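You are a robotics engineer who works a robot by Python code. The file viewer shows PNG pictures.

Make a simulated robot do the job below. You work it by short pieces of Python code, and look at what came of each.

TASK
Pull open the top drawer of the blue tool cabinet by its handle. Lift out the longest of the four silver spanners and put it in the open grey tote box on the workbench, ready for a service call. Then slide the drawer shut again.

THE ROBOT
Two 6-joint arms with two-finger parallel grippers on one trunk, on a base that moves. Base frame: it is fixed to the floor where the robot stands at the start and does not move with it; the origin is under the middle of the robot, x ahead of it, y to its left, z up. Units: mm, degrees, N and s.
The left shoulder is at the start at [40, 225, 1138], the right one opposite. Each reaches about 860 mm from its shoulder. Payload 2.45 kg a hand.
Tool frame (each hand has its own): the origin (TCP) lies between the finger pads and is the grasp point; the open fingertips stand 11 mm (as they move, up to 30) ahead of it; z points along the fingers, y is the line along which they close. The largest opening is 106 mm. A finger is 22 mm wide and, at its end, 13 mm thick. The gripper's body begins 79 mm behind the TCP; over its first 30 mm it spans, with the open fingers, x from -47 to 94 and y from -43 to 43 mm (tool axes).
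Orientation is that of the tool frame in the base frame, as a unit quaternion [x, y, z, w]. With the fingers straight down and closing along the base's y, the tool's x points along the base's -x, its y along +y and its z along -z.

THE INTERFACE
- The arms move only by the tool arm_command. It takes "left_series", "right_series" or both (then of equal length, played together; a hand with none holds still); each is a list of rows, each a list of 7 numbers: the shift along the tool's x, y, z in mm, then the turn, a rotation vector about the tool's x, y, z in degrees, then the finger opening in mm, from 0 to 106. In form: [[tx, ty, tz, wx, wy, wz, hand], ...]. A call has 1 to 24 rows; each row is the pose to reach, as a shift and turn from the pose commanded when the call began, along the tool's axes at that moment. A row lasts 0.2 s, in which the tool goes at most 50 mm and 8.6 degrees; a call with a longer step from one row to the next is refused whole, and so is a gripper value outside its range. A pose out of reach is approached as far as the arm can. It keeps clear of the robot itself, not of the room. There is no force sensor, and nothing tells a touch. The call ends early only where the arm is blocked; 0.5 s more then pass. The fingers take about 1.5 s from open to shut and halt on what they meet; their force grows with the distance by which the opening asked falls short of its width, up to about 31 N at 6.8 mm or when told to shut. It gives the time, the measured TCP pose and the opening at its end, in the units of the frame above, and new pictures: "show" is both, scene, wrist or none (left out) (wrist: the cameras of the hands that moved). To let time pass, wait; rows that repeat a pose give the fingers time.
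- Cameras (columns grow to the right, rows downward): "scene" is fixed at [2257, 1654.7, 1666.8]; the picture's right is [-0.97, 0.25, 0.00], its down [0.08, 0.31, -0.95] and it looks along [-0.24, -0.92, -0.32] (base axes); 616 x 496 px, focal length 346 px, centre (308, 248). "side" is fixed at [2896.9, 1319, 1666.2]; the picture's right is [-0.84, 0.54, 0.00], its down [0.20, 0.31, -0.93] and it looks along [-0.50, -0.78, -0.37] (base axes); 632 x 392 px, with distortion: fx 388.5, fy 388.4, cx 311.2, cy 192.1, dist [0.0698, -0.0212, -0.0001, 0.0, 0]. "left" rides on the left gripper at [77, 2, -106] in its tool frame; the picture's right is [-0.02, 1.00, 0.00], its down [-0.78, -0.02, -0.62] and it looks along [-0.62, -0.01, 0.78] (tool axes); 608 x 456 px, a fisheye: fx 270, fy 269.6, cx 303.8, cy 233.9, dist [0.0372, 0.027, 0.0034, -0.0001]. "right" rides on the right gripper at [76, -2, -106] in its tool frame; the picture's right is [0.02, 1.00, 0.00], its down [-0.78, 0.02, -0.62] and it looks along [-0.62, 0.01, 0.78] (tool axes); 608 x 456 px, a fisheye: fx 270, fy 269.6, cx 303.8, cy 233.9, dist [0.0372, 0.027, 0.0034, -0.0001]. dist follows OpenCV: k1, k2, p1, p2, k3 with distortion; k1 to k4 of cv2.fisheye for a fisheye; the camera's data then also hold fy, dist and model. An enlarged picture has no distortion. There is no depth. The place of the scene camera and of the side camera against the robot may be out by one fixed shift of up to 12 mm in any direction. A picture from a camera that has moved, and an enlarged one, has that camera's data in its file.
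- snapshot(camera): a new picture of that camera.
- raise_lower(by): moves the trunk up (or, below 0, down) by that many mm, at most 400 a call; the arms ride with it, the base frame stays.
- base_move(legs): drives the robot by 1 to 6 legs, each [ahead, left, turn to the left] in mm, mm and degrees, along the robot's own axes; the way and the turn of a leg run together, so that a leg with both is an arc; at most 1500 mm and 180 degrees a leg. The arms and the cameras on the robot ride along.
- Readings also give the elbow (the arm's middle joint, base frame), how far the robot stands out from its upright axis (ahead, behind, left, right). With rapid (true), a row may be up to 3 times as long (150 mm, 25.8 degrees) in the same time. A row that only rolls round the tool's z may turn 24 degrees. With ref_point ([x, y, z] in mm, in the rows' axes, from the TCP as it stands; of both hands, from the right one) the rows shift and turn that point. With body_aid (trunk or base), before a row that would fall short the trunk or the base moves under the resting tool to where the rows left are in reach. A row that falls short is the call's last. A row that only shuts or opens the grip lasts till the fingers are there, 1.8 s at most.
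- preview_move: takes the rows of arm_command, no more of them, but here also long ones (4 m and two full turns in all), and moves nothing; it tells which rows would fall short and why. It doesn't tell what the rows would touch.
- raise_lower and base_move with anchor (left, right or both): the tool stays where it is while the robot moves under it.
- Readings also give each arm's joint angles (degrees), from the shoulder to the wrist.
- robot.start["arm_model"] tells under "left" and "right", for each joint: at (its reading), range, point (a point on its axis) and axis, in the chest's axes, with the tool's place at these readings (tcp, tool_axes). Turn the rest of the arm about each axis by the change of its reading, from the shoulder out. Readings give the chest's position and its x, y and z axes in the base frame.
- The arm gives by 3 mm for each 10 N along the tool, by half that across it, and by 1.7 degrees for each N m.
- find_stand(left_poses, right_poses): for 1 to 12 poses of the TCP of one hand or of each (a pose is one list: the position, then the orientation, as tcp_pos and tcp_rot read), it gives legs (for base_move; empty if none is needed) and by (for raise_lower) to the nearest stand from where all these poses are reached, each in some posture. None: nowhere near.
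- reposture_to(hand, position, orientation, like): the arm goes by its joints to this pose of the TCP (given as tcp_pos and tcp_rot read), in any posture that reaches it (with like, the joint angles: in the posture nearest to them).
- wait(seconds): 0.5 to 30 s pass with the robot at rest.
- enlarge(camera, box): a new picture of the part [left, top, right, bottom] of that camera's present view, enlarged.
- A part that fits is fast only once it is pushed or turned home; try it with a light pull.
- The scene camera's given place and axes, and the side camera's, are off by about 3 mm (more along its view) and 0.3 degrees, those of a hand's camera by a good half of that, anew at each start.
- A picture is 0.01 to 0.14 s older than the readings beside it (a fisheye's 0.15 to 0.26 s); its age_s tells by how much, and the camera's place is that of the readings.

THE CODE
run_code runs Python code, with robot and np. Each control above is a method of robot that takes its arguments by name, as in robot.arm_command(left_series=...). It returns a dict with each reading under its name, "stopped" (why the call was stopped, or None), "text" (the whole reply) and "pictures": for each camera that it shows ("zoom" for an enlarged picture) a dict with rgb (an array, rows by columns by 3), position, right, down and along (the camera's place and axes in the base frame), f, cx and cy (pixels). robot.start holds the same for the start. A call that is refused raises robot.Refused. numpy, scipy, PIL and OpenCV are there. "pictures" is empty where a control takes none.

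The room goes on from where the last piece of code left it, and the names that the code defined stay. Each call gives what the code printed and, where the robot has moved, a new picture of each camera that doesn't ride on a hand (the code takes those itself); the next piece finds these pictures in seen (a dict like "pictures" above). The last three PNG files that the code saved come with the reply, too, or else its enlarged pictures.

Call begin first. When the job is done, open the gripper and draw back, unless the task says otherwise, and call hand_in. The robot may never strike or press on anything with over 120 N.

Request:
begin()

```text
The code runs in /workdir/runs/start0.
clock: 0.0
left_tcp_pos: [468.1, 216.8, 1175.9]
left_tcp_rot: [-0.001, 1.0, 0.0, 0.001]
left_finger_gap: 106.2
left_joint angles: [164.7, -1.4, 0.0, 89.5, 1.3, -75.1, 0.1]
left_elbow: [154.7, 215.6, 1443.5]
right_tcp_pos: [511.7, -225.4, 954.8]
right_tcp_rot: [0.0, 1.0, 0.0, -0.001]
right_finger_gap: 106.0
right_joint angles: [141.1, 0.0, 0.0, 96.0, 0.0, -45.1, 0.0]
right_elbow: [262.9, -222.4, 1372.3]
trunk travel left (down, up): [-250.0, 255.0]
robot x, y, heading: [1.1, -1.1, -0.1]
stands out: [559.0, 332.0, 390.0, 388.0]
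chest position: [-0.2, -0.6, 1140.0]
chest axes: [[1.0, 0.0, 0.0], [0.0, 1.0, 0.0], [0.0, 0.0, 1.0]]
at 0 s; pictures: scene, side
```

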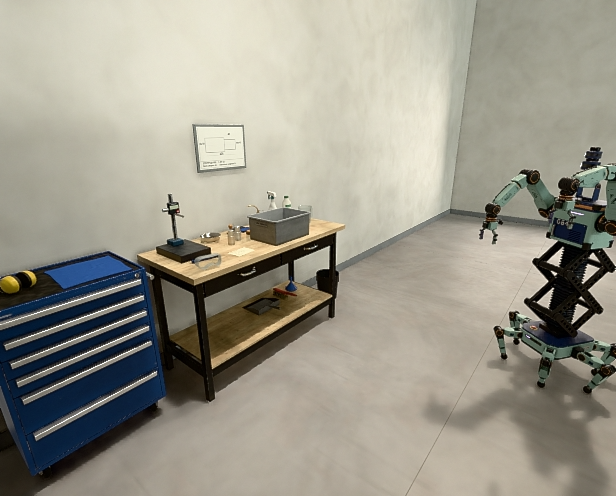

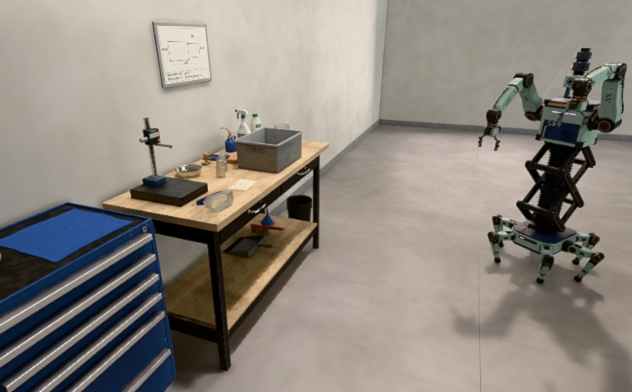

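```python
import json
for k,v in robot.start.items():
    if k=='pictures':
        for c,p in v.items():
            print(c,{kk:(vv if kk!='rgb' else vv.shape) for kk,vv in p.items()})
    else: print(k,v)
from PIL import Image
r1=robot.enlarge(camera='scene',box=[0,230,200,480]);Image.fromarray(r1['pictures']['zoom']['rgb']).save('a.png')
r2=robot.enlarge(camera='side',box=[0,180,220,392]);Image.fromarray(r2['pictures']['zoom']['rgb']).save('b.png')
r3=robot.enlarge(camera='scene',box=[130,170,360,320]);Image.fromarray(r3['pictures']['zoom']['rgb']).save('c.png')
for r in (r1,r2,r3): print({kk:(vv if kk!='rgb' else vv.shape) for kk,vv in r['pictures']['zoom'].items()})
```

```text
stopped None
text clock: 0.0
left_tcp_pos: [468.1, 216.8, 1175.9]
left_tcp_rot: [-0.001, 1.0, 0.0, 0.001]
left_finger_gap: 106.2
left_joint angles: [164.7, -1.4, 0.0, 89.5, 1.3, -75.1, 0.1]
left_elbow: [154.7, 215.6, 1443.5]
right_tcp_pos: [511.7, -225.4, 954.8]
right_tcp_rot: [0.0, 1.0, 0.0, -0.001]
right_finger_gap: 106.0
right_joint angles: [141.1, 0.0, 0.0, 96.0, 0.0, -45.1, 0.0]
right_elbow: [262.9, -222.4, 1372.3]
trunk travel left (down, up): [-250.0, 255.0]
robot x, y, heading: [1.1, -1.1, -0.1]
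stands out: [559.0, 332.0, 390.0, 388.0]
chest position: [-0.2, -0.6, 1140.0]
chest axes: [[1.0, 0.0, 0.0], [0.0, 1.0, 0.0], [0.0, 0.0, 1.0]]
clock 0.0
left_tcp_pos [468.1, 216.8, 1175.9]
left_tcp_rot [-0.001, 1.0, 0.0, 0.001]
left_finger_gap 106.2
left_joint angles [164.7, -1.4, 0.0, 89.5, 1.3, -75.1, 0.1]
left_elbow [154.7, 215.6, 1443.5]
right_tcp_pos [511.7, -225.4, 954.8]
right_tcp_rot [0.0, 1.0, 0.0, -0.001]
right_finger_gap 106.0
right_joint angles [141.1, 0.0, 0.0, 96.0, 0.0, -45.1, 0.0]
right_elbow [262.9, -222.4, 1372.3]
trunk travel left (down, up) [-250.0, 255.0]
robot x, y, heading [1.1, -1.1, -0.1]
stands out [559.0, 332.0, 390.0, 388.0]
chest position [-0.2, -0.6, 1140.0]
chest axes [[1.0, 0.0, 0.0], [0.0, 1.0, 0.0], [0.0, 0.0, 1.0]]
scene {'position': array([2257. , 1654.7, 1666.8]), 'right': array([-0.9671,  0.2545,  0.    ]), 'down': array([ 0.0808,  0.307 , -0.9483]), 'along': array([-0.2414, -0.917 , -0.3174]), 'f': 346.3, 'cx': 308.0, 'cy': 248.0, 'age_s': 0.047, 'rgb': (496, 616, 3)}
right {'position': array([ 434. , -225.5, 1061. ]), 'right': array([-2.140e-02,  9.998e-01,  7.000e-04]), 'down': array([0.7827, 0.0163, 0.6221]), 'along': array([ 0.622 ,  0.0138, -0.7829]), 'f': 270.0, 'cx': 303.8, 'cy': 233.9, 'fy': 269.6, 'dist': array([ 0.0372,  0.027 ,  0.0034, -0.0001]), 'model': 'fisheye', 'age_s': 0.241, 'rgb': (456, 608, 3)}
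left {'position': array([ 389.8,  218.6, 1281.1]), 'right': array([0.019 , 0.9998, 0.002 ]), 'down': array([ 0.7833, -0.0162,  0.6214]), 'along': array([ 0.6213, -0.0103, -0.7836]), 'f': 270.0, 'cx': 303.8, 'cy': 233.9, 'fy': 269.6, 'dist': array([ 0.0372,  0.027 ,  0.0034, -0.0001]), 'model': 'fisheye', 'age_s': 0.21, 'rgb': (456, 608, 3)}
side {'position': array([2896.9, 1319. , 1666.2]), 'right': array([-0.8424,  0.5389,  0.    ]), 'down': array([ 0.1994,  0.3116, -0.929 ]), 'along': array([-0.5007, -0.7826, -0.37  ]), 'f': 388.5, 'cx': 311.2, 'cy': 192.1, 'fy': 388.4, 'dist': array([ 0.0698, -0.0212, -0.0001,  0.    ,  0.    ]), 'model': 'radial', 'age_s': 0.03, 'rgb': (392, 632, 3)}
arm_model {'left': {'at': [164.73, -1.36, 0.0, 89.51, 1.32, -75.14, 0.13], 'range': [[-66.0, 170.0], [-23.0, 147.0], [0.0, 0.0], [2.0, 144.0], [-164.0, 164.0], [-115.0, 115.0], [-172.0, 172.0]], 'point': [[40.0, 155.0, 0.0], [40.0, 225.0, 0.0], [65.7, 222.7, 94.1], [154.6, 217.3, 305.6], [259.6, 216.6, 308.9], [466.7, 216.5, 254.3], [466.7, 216.5, 199.3]], 'axis': [[0.0, -1.0, 0.0], [-0.9647, 0.0, 0.2634], [0.0, 0.0, 0.0], [0.0062, 0.9997, 0.0229], [-0.9669, 0.0002, 0.2551], [-0.0004, -1.0, -0.0005], [-0.0014, -0.0005, 1.0]], 'slides': [False, False, False, False, False, False, False], 'tcp': [467.0, 216.6, 37.3], 'tool_axes': [[-1.0, -0.0018, -0.0014], [-0.0018, 1.0, 0.0005], [0.0014, 0.0005, -1.0]]}, 'right': {'at': [141.1, 0.0, 0.0, 95.95, -0.01, -45.14, 0.0], 'range': [[-66.0, 170.0], [-23.0, 147.0], [0.0, 0.0], [2.0, 144.0], [-164.0, 164.0], [-115.0, 115.0], [-172.0, 172.0]], 'point': [[40.0, -155.0, 0.0], [40.0, -225.0, 0.0], [101.3, -225.0, 75.9], [267.5, -225.0, 234.2], [360.1, -225.0, 184.4], [511.9, -225.0, 33.3], [511.9, -225.0, -21.7]], 'axis': [[0.0, -1.0, 0.0], [0.7782, 0.0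, -0.628], [0.0, 0.0, 0.0], [0.0, 1.0, 0.0], [0.7089, 0.0, -0.7053], [0.0001, -1.0, 0.0001], [0.0, -0.0001, -1.0]], 'slides': [False, False, False, False, False, False, False], 'tcp': [511.9, -225.0, -183.7], 'tool_axes': [[-1.0, 0.0, 0.0], [0.0, 1.0, -0.0001], [0.0, -0.0001, -1.0]]}}
{'position': array([2257. , 1654.7, 1666.8]), 'right': array([-0.9671,  0.2545,  0.    ]), 'down': array([ 0.0808,  0.307 , -0.9483]), 'along': array([-0.2414, -0.917 , -0.3174]), 'f': 687.1, 'cx': 611.1, 'cy': 35.7, 'age_s': 0.047, 'rgb': (496, 616, 3)}
{'position': array([2896.9, 1319. , 1666.2]), 'right': array([-0.8424,  0.5389,  0.    ]), 'down': array([ 0.1994,  0.3116, -0.929 ]), 'along': array([-0.5007, -0.7826, -0.37  ]), 'f': 726.6, 'cx': 603.7, 'cy': 22.5, 'age_s': 0.03, 'rgb': (389, 632, 3)}
{'position': array([2257. , 1654.7, 1666.8]), 'right': array([-0.9671,  0.2545,  0.    ]), 'down': array([ 0.0808,  0.307 , -0.9483]), 'along': array([-0.2414, -0.917 , -0.3174]), 'f': 927.6, 'cx': 476.7, 'cy': 256.0, 'age_s': 0.047, 'rgb': (496, 616, 3)}
at 0 s; pictures: a.png, b.png, c.png
```

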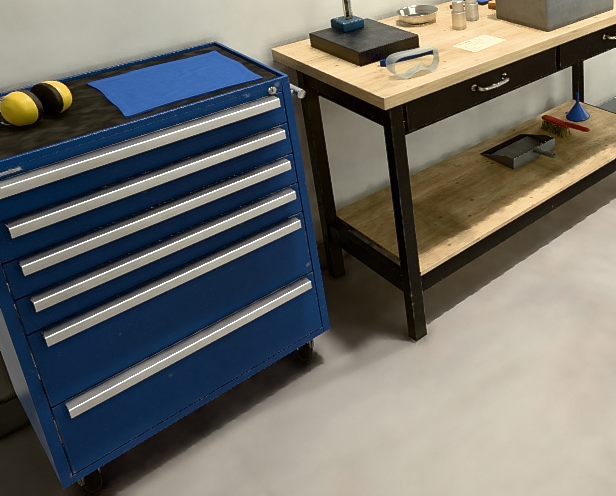

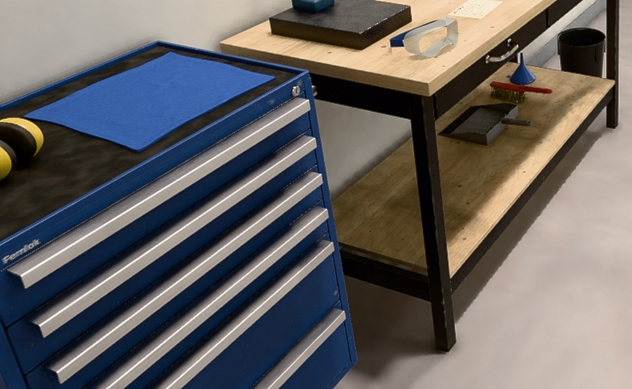

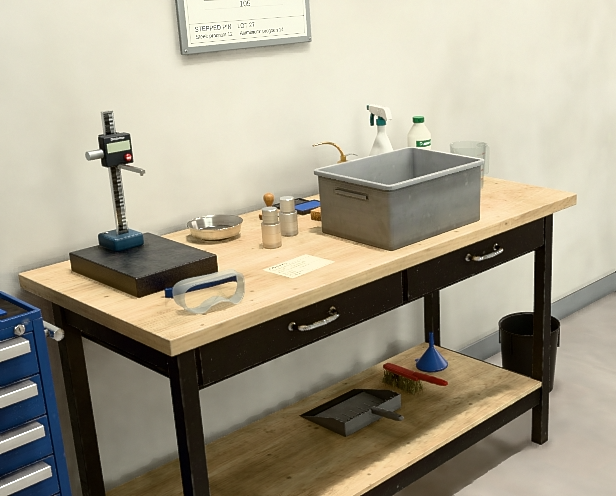

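```python
import cv2
from scipy.spatial.transform import Rotation as Rot
def ray(p,u,v):
    f=p['f'];fy=p.get('fy',f)
    K=np.array([[f,0,p['cx']],[0,fy,p['cy']],[0,0,1.]])
    m=p.get('model')
    if m=='fisheye':
        xd=(u-p['cx'])/f;yd=(v-p['cy'])/fy;td=np.hypot(xd,yd);k=p['dist'];t=td
        for i in range(30):
            g=t*(1+k[0]*t**2+k[1]*t**4+k[2]*t**6+k[3]*t**8)-td
            dg=1+3*k[0]*t**2+5*k[1]*t**4+7*k[2]*t**6+9*k[3]*t**8
            t-=g/dg
        s=np.sin(t)/max(td,1e-9)
        c=np.array([xd*s,yd*s,np.cos(t)])
    elif m=='radial':
        q=cv2.undistortPoints(np.array([[[u,v]]],float),K,np.array(p['dist'],float))[0,0];c=np.array([q[0],q[1],1])
    else: c=np.array([(u-p['cx'])/f,(v-p['cy'])/fy,1])
    d=c[0]*np.array(p['right'])+c[1]*np.array(p['down'])+c[2]*np.array(p['along'])
    return np.array(p['position'],float),d/np.linalg.norm(d)
def proj(p,X):
    X=np.array(X,float)-p['position'];c=np.array([X@p['right'],X@p['down'],X@p['along']])
    f=p['f'];fy=p.get('fy',f);m=p.get('model')
    if m=='fisheye':
        r=np.hypot(c[0],c[1]);t=np.arctan2(r,c[2]);k=p['dist'];td=t*(1+k[0]*t**2+k[1]*t**4+k[2]*t**6+k[3]*t**8)
        return np.array([p['cx']+f*td*c[0]/r,p['cy']+fy*td*c[1]/r])
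    x,y=c[0]/c[2],c[1]/c[2]
    if m=='radial':
        k=p['dist'];r2=x*x+y*y;s=1+k[0]*r2+k[1]*r2*r2+k[4]*r2**3
        x,y=x*s+2*k[2]*x*y+k[3]*(r2+2*x*x),y*s+k[2]*(r2+2*y*y)+2*k[3]*x*y
    return np.array([p['cx']+f*x,p['cy']+fy*y])
def tri(*obs):
    A=np.zeros((3,3));b=np.zeros(3);rs=[]
    for p,u,v in obs:
        o,d=ray(p,u,v);M=np.eye(3)-np.outer(d,d);A+=M;b+=M@o;rs.append((o,M))
    X=np.linalg.solve(A,b)
    return X.round(1),[round(float(np.linalg.norm(M@(X-o))),1) for o,M in rs]
def onz(p,u,v,z):
    o,d=ray(p,u,v);return (o+d*(z-o[2])/d[2]).round(1)
def onplane(p,u,v,P,n):
    o,d=ray(p,u,v);n=np.array(n,float);return (o+d*((np.array(P)-o)@n)/(d@n)).round(1)
def zoom(cam,box,name=None):
    p=robot.enlarge(camera=cam,box=box)['pictures']['zoom']
    if name: Image.fromarray(p['rgb']).save(name)
    return p
A=r1['pictures']['zoom'];B=r2['pictures']['zoom'];C=r3['pictures']['zoom']
print('cab top FR',tri((A,286,76),(B,308,72)))
print('cab top BR',tri((A,216,42),(B,159,42)))
print('cab bottom FR',tri((A,329,329),(B,357,364)))
print('lock',tri((A,272,90),(B,296,91)))
print('handle R end',tri((A,280,99),(B,309,101)))
print('handle2 L end',tri((A,10,229),(B,42,328)))
print('handle2 R end',tri((A,286,129),(B,315,140)))
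print('bench FL',tri((A,385,98),(B,430,83)))
print('bench BL',tri((A,272,48),(B,220,42)))
print('bench leg',tri((A,416,340),(B,445,351)))
D=zoom('side',[190,90,340,200],'d.png')
E=zoom('scene',[230,180,350,270],'e.png')
F=zoom('side',[0,200,170,340],'f.png')
```

```text
cab top FR (array([2667.5, -241.7,  974.7]), [1.8, 1.8])
cab top BR (array([2932.9, -619.8,  970. ]), [2.5, 2.5])
cab bottom FR (array([2664.6, -253. ,  118.9]), [0.5, 0.5])
lock (array([2701.4, -216. ,  948.3]), [2.1, 2.1])
handle R end (array([2681.6, -197.7,  927.1]), [1.6, 1.6])
handle2 L end (array([3154.1,  148.1,  831.8]), [0.6, 0.6])
handle2 R end (array([2681.5, -202.6,  832.2]), [2.2, 2.2])
bench FL (array([2416.1, -187.1,  904.2]), [1.0, 1.0])
bench BL (array([2800. , -720.3,  903.3]), [2.1, 2.1])
bench leg (array([2414.3, -299.3,  -19.6]), [1.7, 1.7])
at 0 s; pictures: d.png, e.png, f.png
```

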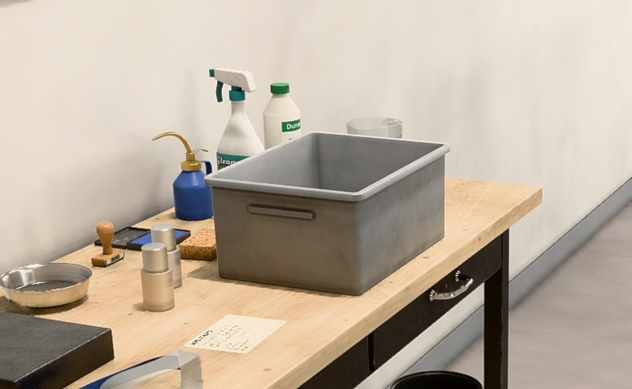

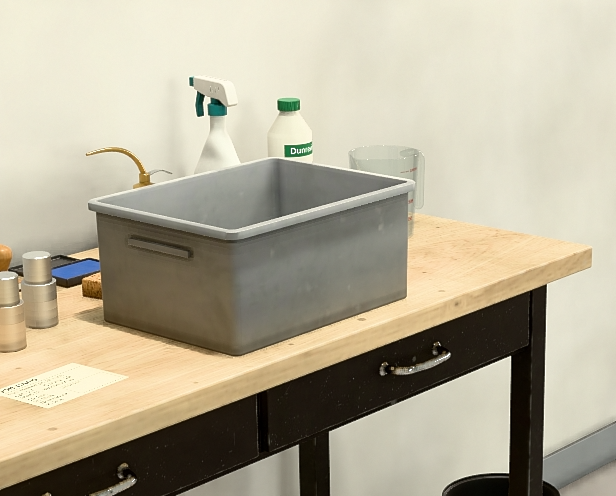

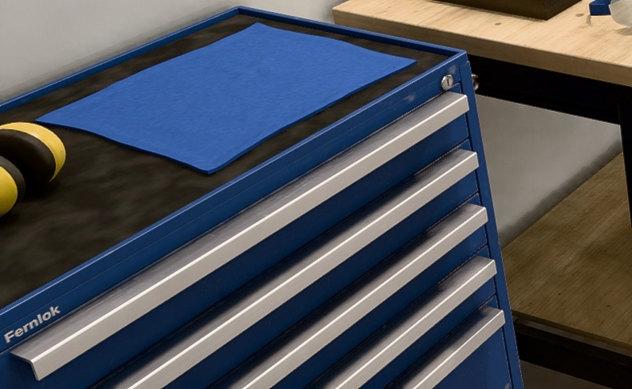

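```python
print('tote near rim',tri((D,357,196),(E,230,233)))
print('tote left rim',tri((D,205,177),(E,88,201)))
print('tote far rim',tri((D,311,132),(E,272,157)))
print('tote right rim',tri((D,450,146),(E,416,181)))
print('tote near bottom',tri((D,358,295),(E,236,356)))
print('bench FR',tri((D,542,188),(E,592,248)))
print('spray top',tri((D,212,70),(E,191,78)))
G=zoom('side',[0,295,50,345],'g.png')
H=zoom('scene',[0,300,70,380],'h.png')
I=zoom('scene',[110,260,170,320],'i.png')
```

```text
tote near rim (array([1892.6, -615.5, 1087.7]), [1.0, 1.0])
tote left rim (array([2056.9, -851.2, 1089.4]), [2.9, 2.9])
tote far rim (array([ 1747.7, -1077.3,  1089.5]), [1.6, 1.6])
tote right rim (array([1574.3, -847.7, 1087.7]), [1.0, 1.0])
tote near bottom (array([1886.2, -636.3,  910.4]), [2.2, 2.2])
bench FR (array([ 1206.5, -1068.8,   906. ]), [0.6, 0.6])
spray top (array([ 1833.8, -1345. ,  1176.5]), [2.4, 2.4])
at 0 s; pictures: g.png, h.png, i.png
```

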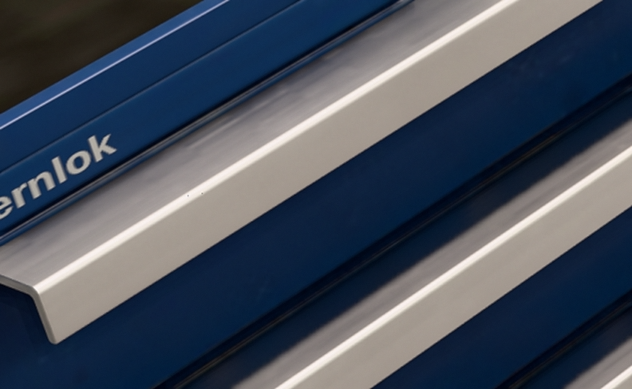

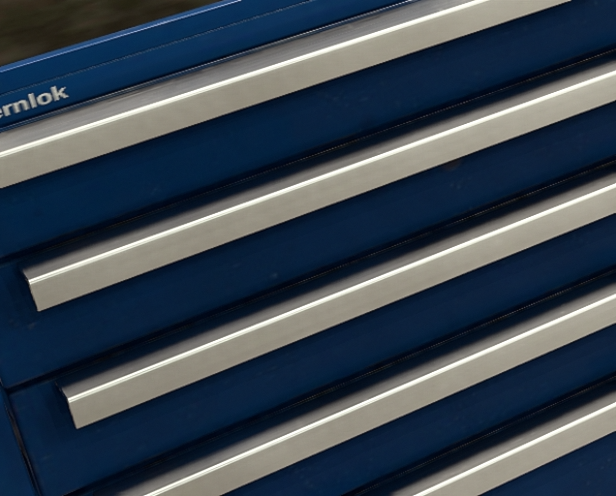

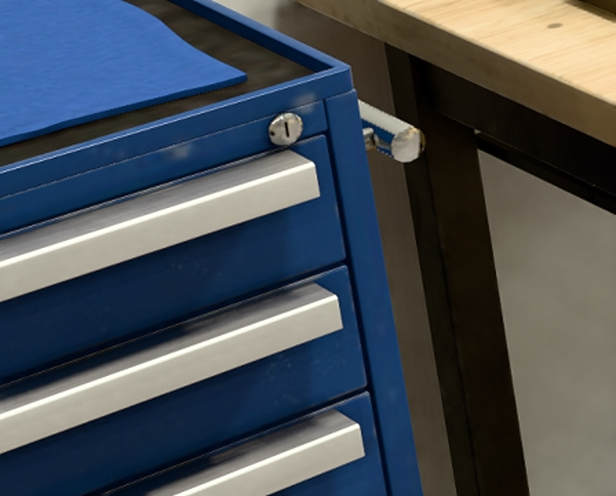

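```python
TH=np.radians(-53.9)
ea=np.array([np.cos(TH),np.sin(TH),0]);el=np.array([-np.sin(TH),np.cos(TH),0]);ez=np.array([0,0,1.])
def W(a,l,z): return a*ea+l*el+z*ez
def L(X): X=np.array(X,float);return np.array([X@ea,X@el,X[2]]).round(1)
S=dict(robot.start)
def upd(r,quiet=False):
    for k,v in r.items():
        if k not in('pictures',): S[k]=v
    if not quiet: status(r)
    return r
def status(r=None):
    r=S
    b=r['robot x, y, heading']
    print('t',r['clock'],'stopped',r.get('stopped'),'base',L([b[0],b[1],0])[:2],b[2],'chest z',r['chest position'][2],'out',r['stands out'])
    for h in('left','right'):
        R=Rot.from_quat(r[h+'_tcp_rot']).as_matrix()
        print(' ',h,L(r[h+'_tcp_pos']),'gap',r[h+'_finger_gap'],'x',np.round([R[:,0]@ea,R[:,0]@el,R[2,0]],3),'z',np.round([R[:,2]@ea,R[:,2]@el,R[2,2]],3),'q',r[h+'_joint angles'])
def pose(h): return np.array(S[h+'_tcp_pos'],float),Rot.from_quat(S[h+'_tcp_rot'])
grip={'left':106,'right':106}
def rows_to(h,P,R=None,g=None,step=40,astep=7):
    p0,R0=pose(h)
    if R is None:R=R0
    if g is None:g=grip[h]
    d=R0.inv().apply(np.array(P)-p0);w=np.degrees((R0.inv()*R).as_rotvec())
    n=int(max(1,np.ceil(np.linalg.norm(d)/step),np.ceil(np.linalg.norm(w)/astep)))
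    return [[*(d*i/n),*(w*i/n),g] for i in range(1,n+1)]
def move(h,P,R=None,g=None,step=40,astep=7,quiet=False,**kw):
    if R is None:R=pose(h)[1]
    if g is not None: grip[h]=g
    for it in range(6):
        rows=rows_to(h,P,R,g,step,astep)
        r=robot.arm_command(**{h+'_series':[[float(x) for x in row] for row in rows[:24]]},**kw);upd(r,True)
        if r['stopped'] or len(rows)<=24:break
    if r['stopped'] or 'short' in r['text']: print(r['text'])
    if not quiet:status()
    return r
def RL(xl,zl):
    x=W(*xl);z=W(*zl);z/=np.linalg.norm(z);x=x-z*(x@z);x/=np.linalg.norm(x)
    return Rot.from_matrix(np.c_[x,np.cross(z,x),z])
def snap(cam,name=None):
    r=robot.snapshot(camera=cam);p=r['pictures'][cam]
    if name: Image.fromarray(p['rgb']).save(name)
    return p
def goto(a,l,hd=np.degrees(TH),**kw):
    b=S['robot x, y, heading'];t=np.radians(b[2]);d=W(a,l,0)[:2]-np.array(b[:2])
    f=d@[np.cos(t),np.sin(t)];s=d@[-np.sin(t),np.cos(t)]
    n=int(max(1,np.ceil(np.hypot(f,s)/1400)))
    legs=[[float(f/n),float(s/n),0.]]*n if np.hypot(f,s)>3 else []
    if abs(hd-b[2])>0.3: legs=legs+[[0.,0.,float(hd-b[2])]]
    r=robot.base_move(legs=legs,**kw);upd(r)
    if r['stopped']:print(r['text'])
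    return r
move('right',[468,-220,1176])
r=goto(880,2118)
print(r['text'])
```

```text
t 1.8 stopped None base [1.5 0.2] -0.1 chest z 1140.0 out [514.0, 332.0, 390.0, 388.0]
  left [ 100.7  506.1 1175.7] gap 106.2 x [-0.588 -0.809 -0.002] z [ 0.001  0.002 -1.   ] q [164.7, -1.4, 0.0, 89.5, 1.3, -75.1, 0.1]
  right [ 452.3  247.7 1178.3] gap 106.0 x [-0.589 -0.808  0.002] z [-0.001 -0.002 -1.   ] q [164.9, -0.8, 0.0, 89.3, 0.8, -75.6, 0.0]
t 37.1 stopped None base [ 866.3 2115.4] -53.6 chest z 1138.6 out [514.0, 336.0, 386.0, 389.0]
  left [1332.3 2332.3 1176. ] gap 106.2 x [-1.    -0.01  -0.003] z [ 0.003 -0.001 -1.   ] q [164.7, -1.3, 0.0, 89.5, 1.3, -75.2, 0.1]
  right [1335.5 1896.7 1177.4] gap 106.0 x [-1.    -0.007 -0.003] z [ 0.003 -0.001 -1.   ] q [164.8, -0.7, 0.0, 89.2, 0.7, -75.7, 0.0]
clock: 37.1
left_tcp_pos: [2669.5, 297.7, 1176.0]
left_tcp_rot: [0.449, 0.894, -0.001, 0.001]
left_finger_gap: 106.2
left_joint angles: [164.7, -1.3, 0.0, 89.5, 1.3, -75.2, 0.1]
left_elbow: [2483.6, 549.8, 1445.2]
right_tcp_pos: [2319.4, 38.5, 1177.4]
right_tcp_rot: [0.45, 0.893, -0.001, 0.001]
right_finger_gap: 106.0
right_joint angles: [164.8, -0.7, 0.0, 89.2, 0.7, -75.7, 0.0]
right_elbow: [2134.1, 288.3, 1442.6]
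trunk travel left (down, up): [-250.0, 255.0]
robot x, y, heading: [2219.6, 546.4, -53.6]
stands out: [514.0, 336.0, 386.0, 389.0]
chest position: [2217.1, 544.7, 1138.6]
chest axes: [[0.5961, -0.8029, 0.0], [0.8029, 0.5961, -0.0009], [0.0007, 0.0005, 1.0]]
at 37 s; pictures: scene, side
```

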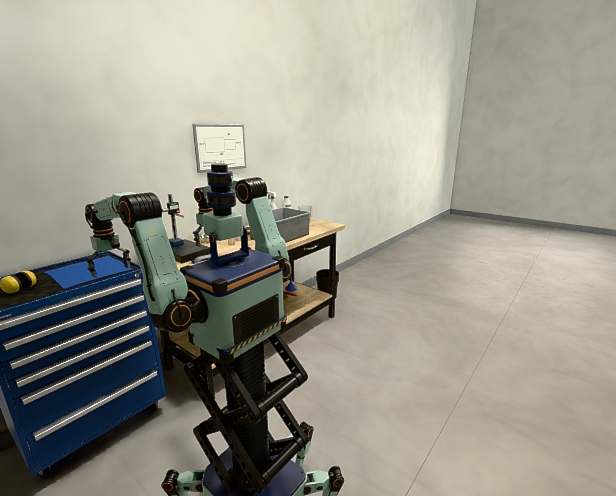

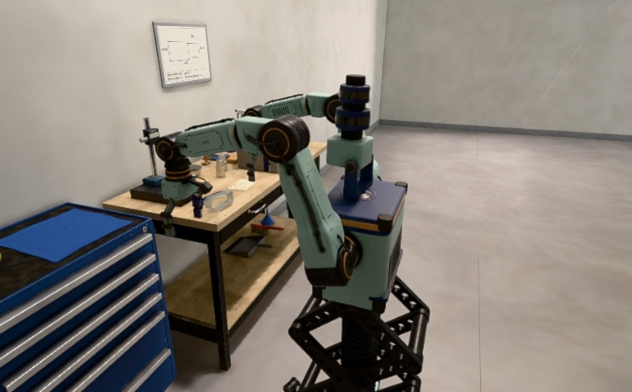

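```python
pl0=snap('left','l.png')
def prev(h,poses,g=40):
    p0,R0=pose(h);rows=[]
    for P,R in poses:
        rows.append([*map(float,R0.inv().apply(np.array(P)-p0)),*map(float,np.degrees((R0.inv()*R).as_rotvec())),g])
    r=robot.preview_move(**{h+'_series':rows});print(r['text']);return r
Rh=RL((0,1,0),(1,0,0));Rh2=RL((0,-1,0),(1,0,0))
Rf=RL((0,0,-1),(1,0,0))
for R in (Rh,Rh2):
    prev('left',[(W(1600,2343,1000),R),(W(1600,2343,916),R),(W(1745,2343,916),R),(W(1550,2343,916),R),(W(1400,2343,916),R)])
```

```text
left hand would fall short: row 1, 2, 3, 4, 5 (row 1: the arm would meet the robot's body; short by 188.0 mm and 71.0 degrees; another posture of the arm reaches the last pose; with body_aid the robot looks for a place from which the rows are in reach)
left hand would fall short: row 1, 2, 3, 4, 5 (row 1: joint 4 at its end (1 is at the shoulder); short by 38.0 mm and 15.0 degrees; another posture of the arm reaches the last pose; with body_aid the robot looks for a place from which the rows are in reach)
at 37 s; pictures: scene, side, l.png
```

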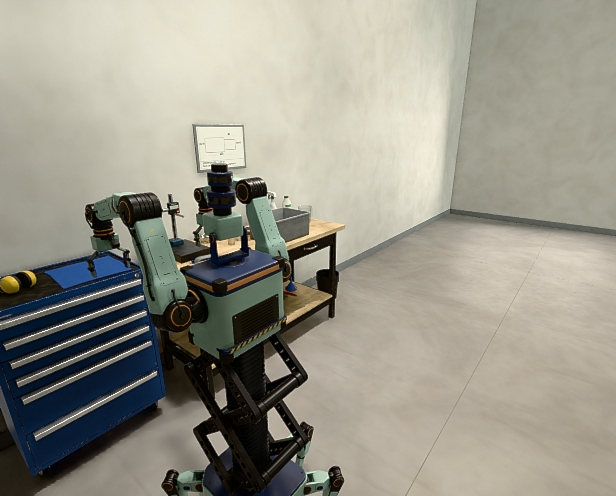

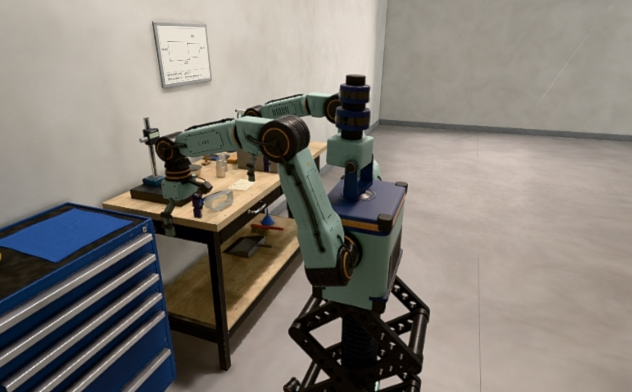

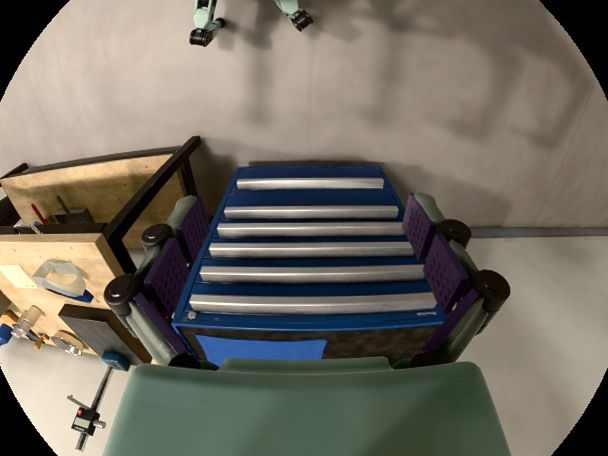

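```python
from scipy.optimize import least_squares
AM=robot.start['arm_model']
def fk(h,q,pts=False):
    m=AM[h];R=Rot.identity();t=np.zeros(3);P=[]
    for i in range(7):
        ax=np.array(m['axis'][i]);p=np.array(m['point'][i])
        P.append(R.apply(p)+t)
        if np.linalg.norm(ax)<.5:continue
        Ri=Rot.from_rotvec(ax/np.linalg.norm(ax)*np.radians(q[i]-m['at'][i]))
        t=t+R.apply(p-Ri.apply(p));R=R*Ri
    out=(R.apply(m['tcp'])+t,R*Rot.from_matrix(np.array(m['tool_axes']).T))
    return (*out,np.array(P)) if pts else out
def chest(): return np.array(S['chest position']),Rot.from_matrix(np.array(S['chest axes']).T)
def ik(h,P,R,q0,ch=None):
    c,Rc=ch or chest();p=Rc.inv().apply(np.array(P)-c);Rt=Rc.inv()*R
    idx=[0,1,3,4,5,6];rg=np.array(AM[h]['range'])[idx]
    def f(x):
        q=np.zeros(7);q[idx]=x;a,b=fk(h,q);return np.r_[a-p,300*(Rt.inv()*b).as_rotvec()]
    s=least_squares(f,np.clip(np.array(q0,float)[idx],rg[:,0]+.1,rg[:,1]-.1),bounds=(rg[:,0],rg[:,1]),max_nfev=60)
    q=np.zeros(7);q[idx]=s.x;return q.round(1),round(float(np.linalg.norm(s.fun)),1)
p,R=fk('left',S['left_joint angles']);c,Rc=chest();print(Rc.apply(p)+c,S['left_tcp_pos'])
for z in (1138,1000,1250):
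  ch=(W(866,2115,z),Rc)
  for R in (Rh,):
    q=[110,0,0,90,0,20,90]
    for a in (1745,1650,1550,1450,1400,1350):
        q,e=ik('left',W(a,2343,916),R,q,ch);print(z,a,q,e)
print(tri((pl0,191,305),(I,315,165)),)
```

```text
[2669.50476047  299.14093934 1175.54462664] [2669.5, 297.7, 1176.0]
1138 1745 [ 72.1   1.4   0.    2.  164.  -18.8 105.5] 28.4
1138 1650 [ 67.5   2.3   0.    2.  164.  -28.2 105.3] 68.9
1138 1550 [ 60.1   3.9   0.    2.  164.  -44.4 105. ] 149.4
1138 1450 [ 50.8   5.8   0.    2.  164.  -63.8 104.5] 219.4
1138 1400 [ 45.7   6.8   0.    2.  164.  -73.3 104.2] 249.7
1138 1350 [ 40.4   7.7   0.    2.  164.  -82.3 103.7] 276.9
1000 1745 [ 83.5   0.5   0.    2.  164.   -8.7 105.8] 13.8
1000 1650 [ 81.    1.    0.    2.  164.  -14.3 105.8] 104.8
1000 1550 [ 74.7   2.6   0.    2.  164.  -30.1 105.7] 199.2
1000 1450 [ 64.5   5.4   0.    2.  164.  -55.4 105.9] 282.8
1000 1400 [ 59.3   6.8   0.    2.  164.  -67.  106.1] 319.6
1000 1350 [ 54.    8.3   0.    2.  164.  -77.7 106.3] 353.3
1250 1745 [ 66.2   2.    0.    5.8 164.  -26.  104.8] 68.7
1250 1650 [ 59.2   2.7   0.    2.  164.  -33.6 104.8] 35.7
1250 1550 [ 51.8   4.1   0.    2.  164.  -47.9 104.2] 96.6
1250 1450 [ 42.9   5.6   0.    2.  164.  -64.7 103.4] 156.9
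1250 1400 [ 38.    6.2   0.    2.  164.  -73.1 102.8] 182.9
1250 1350 [ 32.9   6.8   0.    2.  164.  -81.2 102. ] 205.8
(array([2694.4, -219.1,  913.4]), [6.5, 6.5])
at 37 s; pictures: none, as the robot has not moved
```

```python
for z in (1138,1000,1250):
  ch=(W(990,2115,z),Rc)
  for R,q0 in ((Rh,[110,0,0,90,0,20,90]),(Rh2,[110,0,0,90,0,20,-90]),):
    q=q0
    for a in (1745,1650,1550,1450,1400,1350):
        q,e=ik('left',W(a,2343,916),R,q,ch)
        if e>5:q,e=ik('left',W(a,2343,916),R,[120,0,0,110,0,20,-q0[6]],ch)
        print(z,a,q,e)
print(fk('left',[110,0,0,90,0,20,90])[0],fk('left',[110,0,0,90,0,20,90])[1].as_matrix().round(2))
```

```text
1138 1745 [102.5  -0.2   0.   74.1  -0.4  61.6 -89.8] 0.0
1138 1650 [ 1.098e+02 -1.000e-01  0.000e+00  9.890e+01 -4.000e-01  7.910e+01
 -8.990e+01] 0.0
1138 1550 [ 1.121e+02  1.000e-01  0.000e+00  1.189e+02 -6.000e-01  9.680e+01
 -9.020e+01] 0.0
1138 1450 [109.1   0.7   0.  134.8  -1.3 115.  -90.8] 4.4
1138 1400 [ 109.7   20.5    0.   142.2  -25.2  115.  -109.9] 33.5
1138 1350 [ 102.    39.     0.   144.   -49.7  115.  -128. ] 45.1
1138 1745 [102.5  -0.2   0.   74.1  -0.4  61.6  90.2] 0.0
1138 1650 [ 1.098e+02 -1.000e-01  0.000e+00  9.890e+01 -4.000e-01  7.910e+01
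  9.010e+01] 0.0
1138 1550 [ 1.121e+02  1.000e-01  0.000e+00  1.189e+02 -6.000e-01  9.680e+01
  8.990e+01] 0.0
1138 1450 [109.1   0.6   0.  134.8  -1.2 115.   89.2] 4.4
1138 1400 [109.7  20.4   0.  142.2 -25.1 115.   70.1] 33.6
1138 1350 [102.   39.    0.  144.  -49.7 115.   52. ] 45.2
1000 1745 [123.   -0.2   0.   86.6  -0.4  53.6 -89.7] 0.0
1000 1650 [ 1.325e+02 -1.000e-01  0.000e+00  1.107e+02 -4.000e-01  6.820e+01
 -8.980e+01] 0.0
1000 1550 [ 1.389e+02  1.000e-01  0.000e+00  1.318e+02 -6.000e-01  8.290e+01
 -9.010e+01] 0.0
1000 1450 [136.    1.    0.  144.   -1.3  99.9 -91. ] 32.3
1000 1400 [125.6   2.1   0.  144.   -2.8 114.2 -92.2] 73.2
1000 1350 [ 116.8   33.5    0.   144.   -41.8  115.  -122.2] 108.7
1000 1745 [123.   -0.2   0.   86.6  -0.4  53.6  90.3] 0.0
1000 1650 [132.5  -0.2   0.  110.7  -0.4  68.2  90.2] 0.0
1000 1550 [138.9   0.    0.  131.8  -0.5  82.9  90. ] 0.0
1000 1450 [136.    0.9   0.  144.   -1.2  99.9  89.1] 32.3
1000 1400 [125.6   1.9   0.  144.   -2.6 114.2  88. ] 73.2
1000 1350 [116.8  33.5   0.  144.  -41.7 115.   57.8] 108.8
1250 1745 [ 82.   -0.1   0.   52.2  -0.4  60.3 -89.9] 0.0
1250 1650 [ 90.4  -0.1   0.   81.3  -0.4  80.9 -90. ] 0.0
1250 1550 [ 9.210e+01  1.000e-01  0.000e+00  1.014e+02 -6.000e-01  9.930e+01
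 -9.010e+01] 0.0
1250 1450 [ 89.3   0.4   0.  115.6  -1.1 115.  -90.5] 9.8
1250 1400 [ 90.3   2.4   0.  121.5  -3.9 115.  -92.1] 45.3
1250 1350 [  89.7   27.5    0.   129.7  -39.7  115.  -113.8] 70.7
1250 1745 [82.  -0.1  0.  52.2 -0.4 60.3 90.1] 0.0
1250 1650 [90.4 -0.1  0.  81.3 -0.4 80.9 90. ] 0.0
1250 1550 [ 9.210e+01  1.000e-01  0.000e+00  1.014e+02 -6.000e-01  9.930e+01
  8.990e+01] 0.0
1250 1450 [ 89.3   0.4   0.  115.6  -1.  115.   89.5] 9.9
1250 1400 [ 90.3   2.2   0.  121.5  -3.7 115.   88. ] 45.3
1250 1350 [ 89.7  27.5   0.  129.7 -39.7 115.   66.2] 70.8
[ 631.07894461  225.03432739 -368.96568635] [[ 0.   -0.77  0.64]
 [-1.   -0.   -0.  ]
 [ 0.   -0.64 -0.77]]
at 37 s; pictures: none, as the robot has not moved
```

```python
np.set_printoptions(suppress=True,precision=3,linewidth=160)
goto(940,2118)
r=prev('left',[(W(1560,2343,1000),Rf),(W(1560,2343,930),Rh2),(W(1745,2343,916),Rh2),(W(1420,2343,916),Rh2)],106)
move('left',W(1560,2343,1000),Rf)
pl1=snap('left','l.png')
```

```text
t 39.5 stopped None base [ 943.2 2113.2] -53.3 chest z 1138.3 out [514.0, 341.0, 389.0, 390.0]
  left [1408.2 2334.8 1174.7] gap 106.2 x [-1.    -0.01  -0.004] z [ 0.004  0.002 -1.   ] q [164.7, -1.4, 0.0, 89.5, 1.3, -75.1, 0.1]
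  right [1412.7 1898.4 1178.1] gap 106.0 x [-1.    -0.007 -0.003] z [ 0.003 -0.001 -1.   ] q [164.9, -0.7, 0.0, 89.2, 0.7, -75.7, 0.0]
left hand would fall short: row 1, 2, 3, 4 (row 1: the arm can't take that pose from this posture; short by 118.0 mm and 46.0 degrees; another posture of the arm reaches the last pose; with body_aid the robot looks for a place from which the rows are in reach)
clock: 41.5
left_tcp_pos: [2764.3, 180.9, 1092.2]
left_tcp_rot: [0.418, 0.828, -0.169, 0.332]
left_finger_gap: 106.2
left_joint angles: [166.5, -1.3, 0.0, 120.9, 27.3, -2.0, -26.2]
left_elbow: [2526.8, 496.4, 1445.4]
left hand out of reach, approached as far as the arm can: row 7 (row 7: the arm can't take that pose from this posture; short by 13.0 mm and 5.0 degrees)
right_tcp_pos: [2365.5, -22.3, 1178.1]
right_tcp_rot: [0.45, 0.893, -0.001, 0.001]
right_finger_gap: 106.0
right_joint angles: [164.8, -0.7, 0.0, 89.2, 0.7, -75.7, 0.0]
right_elbow: [2181.7, 228.7, 1443.1]
left joints allow a turn about the tool's z of: [150.0, -210.0]
trunk travel left (down, up): [-250.0, 255.0]
robot x, y, heading: [2263.3, 482.9, -53.3]
stands out: [556.0, 341.0, 389.0, 390.0]
chest position: [2263.7, 484.9, 1137.6]
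chest axes: [[0.5968, -0.8024, 0.0005], [0.8024, 0.5968, 0.0001], [-0.0004, 0.0004, 1.0]]
t 41.5 stopped None base [ 943.3 2113.2] -53.3 chest z 1137.6 out [556.0, 341.0, 389.0, 390.0]
  left [1482.6 2340.1 1092.2] gap 106.2 x [-0.722 -0.005 -0.692] z [ 0.692  0.002 -0.722] q [166.5, -1.3, 0.0, 120.9, 27.3, -2.0, -26.2]
  right [1411.8 1898.2 1178.1] gap 106.0 x [-1.    -0.007 -0.003] z [ 0.003 -0.001 -1.   ] q [164.8, -0.7, 0.0, 89.2, 0.7, -75.7, 0.0]
at 42 s; pictures: scene, side, l.png
```

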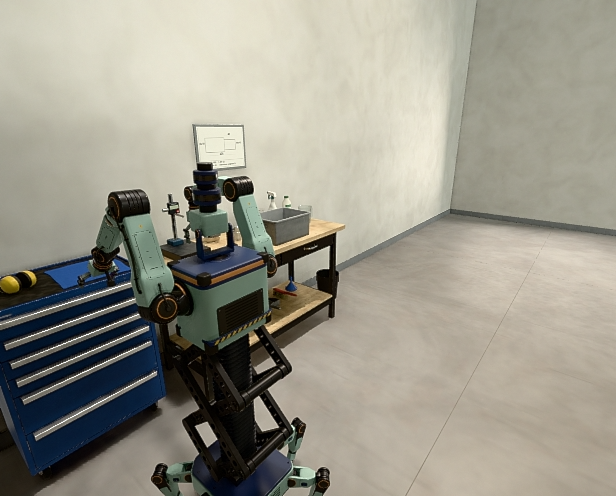

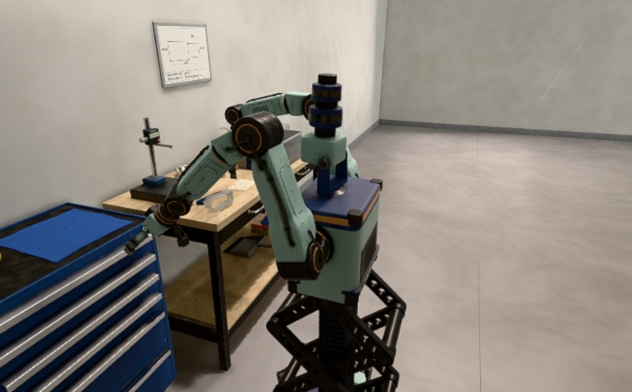

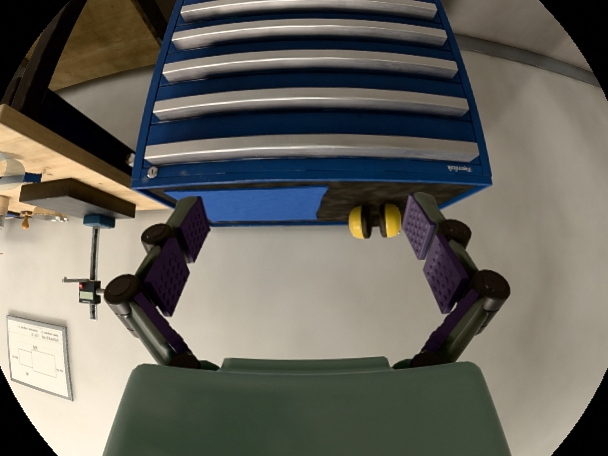

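```python
def repos(h,P,R,like):
    q,e=ik(h,P,R,like);print('ik',q,e)
    r=robot.reposture_to(hand=h,position=[float(x) for x in P],orientation=[float(x) for x in R.as_quat()],like=[float(x) for x in q]);upd(r)
    return r
repos('left',W(1520,2343,960),Rh2,[115,0,0,120,0,90,90])
pl2=snap('left','l.png')
prev('left',[(W(1745,2343,916),Rh2),(W(1420,2343,916),Rh2)],106)
```

```text
ik [120.2  -0.1   0.  120.7  -0.5  90.5  90. ] 0.0
t 45.0 stopped None base [ 943.3 2113.2] -53.3 chest z 1137.6 out [590.0, 341.0, 389.0, 390.0]
  left [1520.1 2342.7  959.1] gap 106.2 x [-0.004 -1.     0.002] z [ 1.    -0.004 -0.004] q [120.2, 0.1, 0.0, 121.0, -0.7, 90.6, 90.1]
  right [1412.1 1899.  1178.2] gap 106.0 x [-1.    -0.007 -0.003] z [ 0.003 -0.001 -1.   ] q [164.8, -0.7, 0.0, 89.2, 0.7, -75.7, 0.0]
every row is in reach
at 45 s; pictures: scene, side, l.png
```

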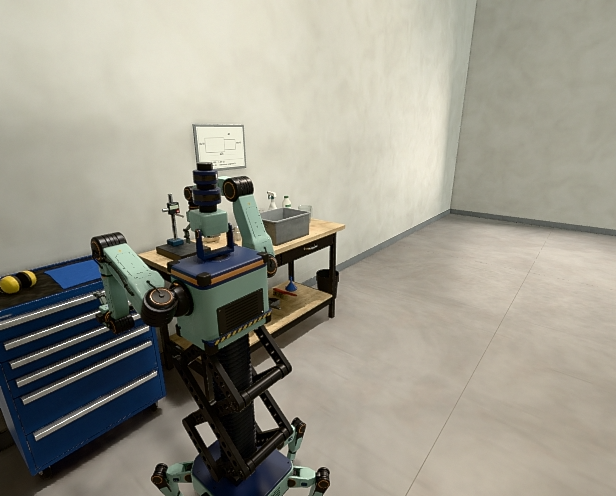

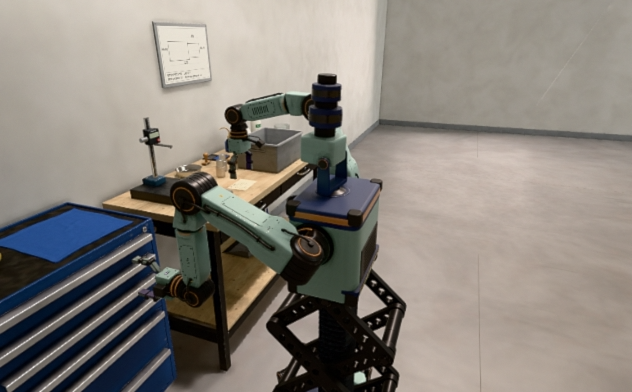

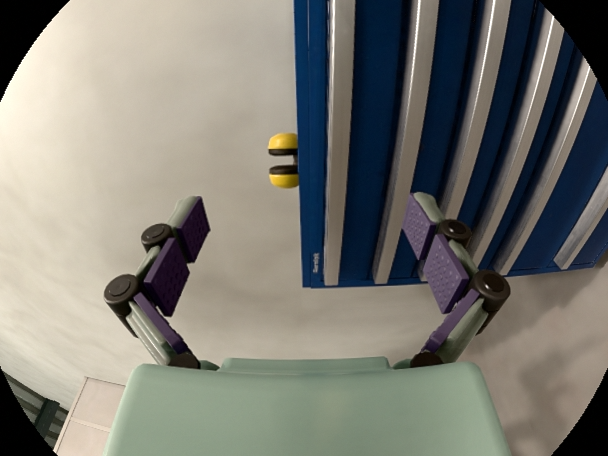

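```python
move('left',W(1660,2343,1010),Rh2,g=106)
pa=snap('left','a.png')
move('left',W(1660,2343,860),Rh2)
pb=snap('left')
def rect(p,look,up,f=500,w=900,hh=700,name=None):
    # pinhole re-render of a picture
    al=np.array(look,float)-p['position'];al/=np.linalg.norm(al)
    dn=-np.array(up,float);dn=dn-al*(dn@al);dn/=np.linalg.norm(dn);rt=np.cross(dn,al)
    u,v=np.meshgrid(np.arange(w),np.arange(hh))
    d=((u-w/2)/f)[...,None]*rt+((v-hh/2)/f)[...,None]*dn+al
    mx,my=projv(p,d)
    im=cv2.remap(p['rgb'],mx,my,cv2.INTER_CUBIC)
    if name:Image.fromarray(im).save(name)
    return dict(position=p['position'],right=rt,down=dn,along=al,f=f,cx=w/2,cy=hh/2,rgb=im)
def projv(p,d):
    x=d@p['right'];y=d@p['down'];z=d@p['along'];f=p['f'];fy=p.get('fy',f)
    if p.get('model')=='fisheye':
        r=np.hypot(x,y)+1e-12;t=np.arctan2(r,z);k=p['dist'];td=t*(1+k[0]*t**2+k[1]*t**4+k[2]*t**6+k[3]*t**8)
        return (p['cx']+f*td*x/r).astype(np.float32),(p['cy']+fy*td*y/r).astype(np.float32)
    x=x/z;y=y/z
    if p.get('model')=='radial':
        k=p['dist'];r2=x*x+y*y;s=1+k[0]*r2+k[1]*r2*r2;x=x*s;y=y*s
    return (p['cx']+f*x).astype(np.float32),(p['cy']+fy*y).astype(np.float32)
ra=rect(pa,W(1739,2343,916),ez,name='a.png');rb=rect(pb,W(1739,2343,916),ez,name='b.png')
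```

```text
t 46.2 stopped None base [ 943.3 2113.2] -53.3 chest z 1137.7 out [731.0, 341.0, 389.0, 390.0]
  left [1662.2 2344.1 1010.4] gap 106.2 x [-0.002 -1.     0.002] z [ 1.    -0.002  0.001] q [120.7, 0.0, 0.0, 94.1, -0.7, 63.5, 90.4]
  right [1412.7 1899.2 1177.9] gap 106.0 x [-1.    -0.007 -0.003] z [ 0.003 -0.001 -1.   ] q [164.9, -0.7, 0.0, 89.2, 0.7, -75.6, 0.0]
t 47.6 stopped None base [ 943.3 2113.2] -53.3 chest z 1137.7 out [724.0, 341.0, 389.0, 390.0]
  left [1653.7 2342.5  860.6] gap 106.2 x [ 0.006 -1.     0.001] z [1.    0.006 0.004] q [97.0, -0.5, 0.0, 78.3, 0.3, 71.6, 90.0]
  right [1412.3 1899.4 1178.2] gap 106.0 x [-1.    -0.007 -0.003] z [ 0.003 -0.001 -1.   ] q [164.9, -0.7, 0.0, 89.2, 0.7, -75.7, 0.0]
at 48 s; pictures: scene, side, a.png, b.png
```

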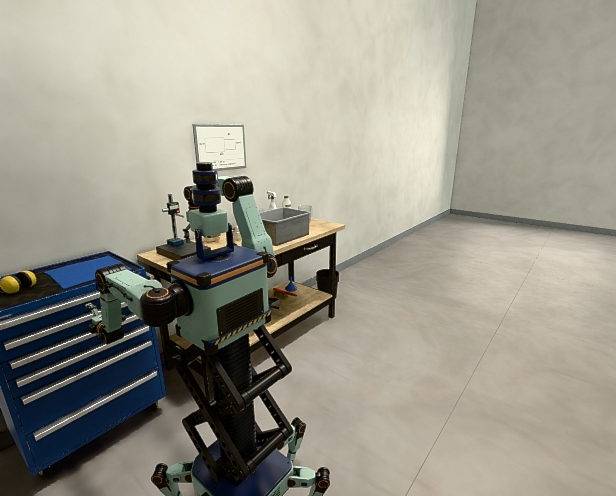

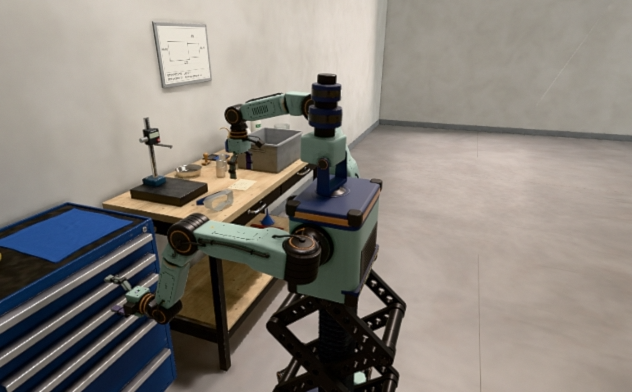

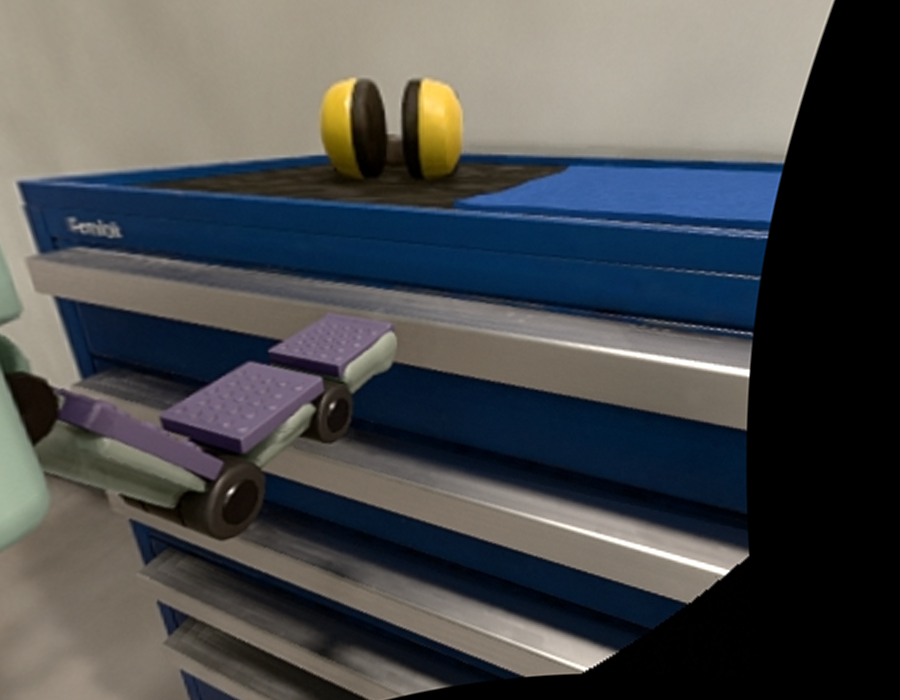

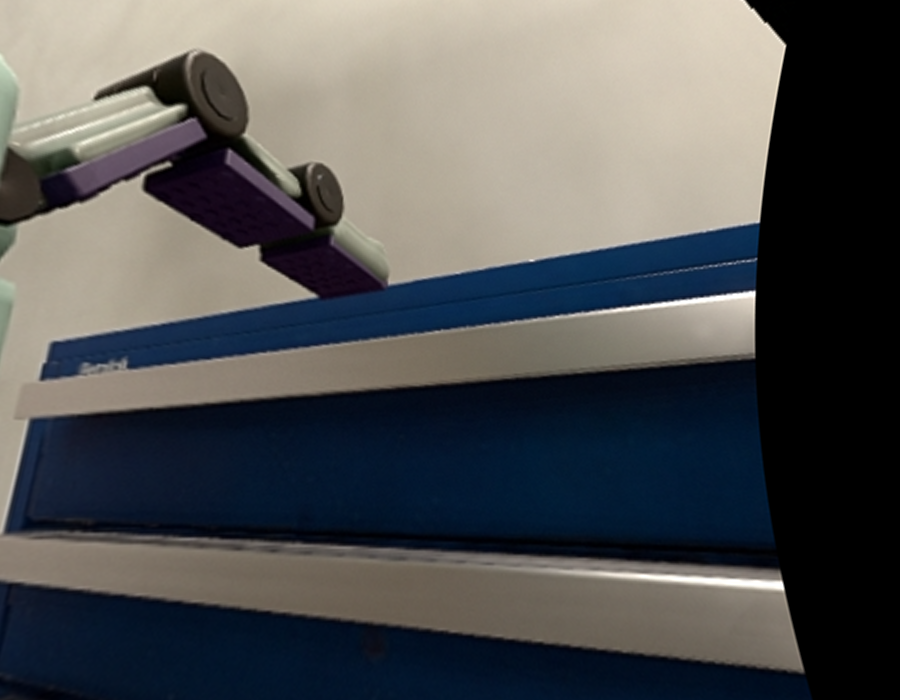

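```python
def lineplane(p,u1,v1,u2,v2):
    o,d1=ray(p,u1,v1);_,d2=ray(p,u2,v2);n=np.cross(d1,d2);n/=np.linalg.norm(n);return n,n@o
def line3(o1,o2,ls=(2200,2343,2500,2630)):
    n1,c1=lineplane(*o1);n2,c2=lineplane(*o2)
    return np.array([L(np.linalg.solve(np.array([n1,n2,el]),[c1,c2,l])) for l in ls])
print('lip top',line3((ra,30,257,745,371),(rb,21,383,752,292)))
print('lip bottom',line3((ra,38,292,745,428),(rb,15,418,752,358)))
print('cab top',line3((ra,20,182,765,226),(rb,50,343,757,224)))
print(L(tri((ra,38,292),(rb,15,418))[0]),L(tri((ra,20,182),(rb,50,343))[0]))
print('handle root',L(onz(ra,500,304,926)),L(onz(ra,745,337,926)),L(onz(ra,80,249,926)))
print('2nd handle', L(onplane(rb,500,557,W(1738,0,0),ea)),L(onplane(rb,500,636,W(1738,0,0),ea)))
```

```text
lip top [[1742.2 2200.   926.1]
 [1743.  2343.   926.6]
 [1743.8 2500.   927.1]
 [1744.4 2630.   927.6]]
lip bottom [[1743.8 2200.   902.4]
 [1743.8 2343.   902.8]
 [1743.9 2500.   903.3]
 [1743.9 2630.   903.7]]
cab top [[1781.2 2200.   970.8]
 [1779.8 2343.   970.2]
 [1778.2 2500.   969.5]
 [1776.9 2630.   968.9]]
[1742.9 2646.1  903. ] [1777.7 2691.1  967.9]
handle root [1778.  2332.7  926. ] [1777.7 2226.6  926. ] [1775.8 2637.8  926. ]
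2nd handle [1738.  2322.6  834.5] [1738.  2323.4  808.3]
at 48 s; pictures: none, as the robot has not moved
```

```python
move('left',W(1660,2343,915),Rh2,g=24)
r=robot.wait(seconds=1.0);upd(r)
pz=zoom('left',[230,120,380,330],'a.png')
pc=snap('left','b.png')
```

```text
t 48.6 stopped None base [ 943.3 2113.2] -53.3 chest z 1137.7 out [752.0, 341.0, 389.0, 390.0]
  left [1663.7 2344.1  917.5] gap 42.0 x [-0.003 -1.    -0.007] z [ 1.    -0.003 -0.002] q [106.0, 0.0, 0.0, 84.4, -0.6, 68.3, 89.9]
  right [1413.6 1898.7 1177.6] gap 106.0 x [-1.    -0.007 -0.003] z [ 0.003 -0.001 -1.   ] q [164.8, -0.7, 0.0, 89.2, 0.7, -75.7, 0.0]
t 49.7 stopped None base [ 943.3 2113.2] -53.3 chest z 1137.5 out [751.0, 341.0, 389.0, 390.0]
  left [1662.8 2345.1  917.2] gap 23.6 x [ 0.001 -1.    -0.005] z [ 1.     0.001 -0.001] q [106.1, 0.0, 0.0, 84.5, -0.5, 68.2, 89.9]
  right [1412.3 1898.7 1178.3] gap 106.0 x [-1.    -0.007 -0.003] z [ 0.003 -0.001 -1.   ] q [164.8, -0.7, 0.0, 89.2, 0.7, -75.7, 0.0]
at 50 s; pictures: scene, side, a.png, b.png
```

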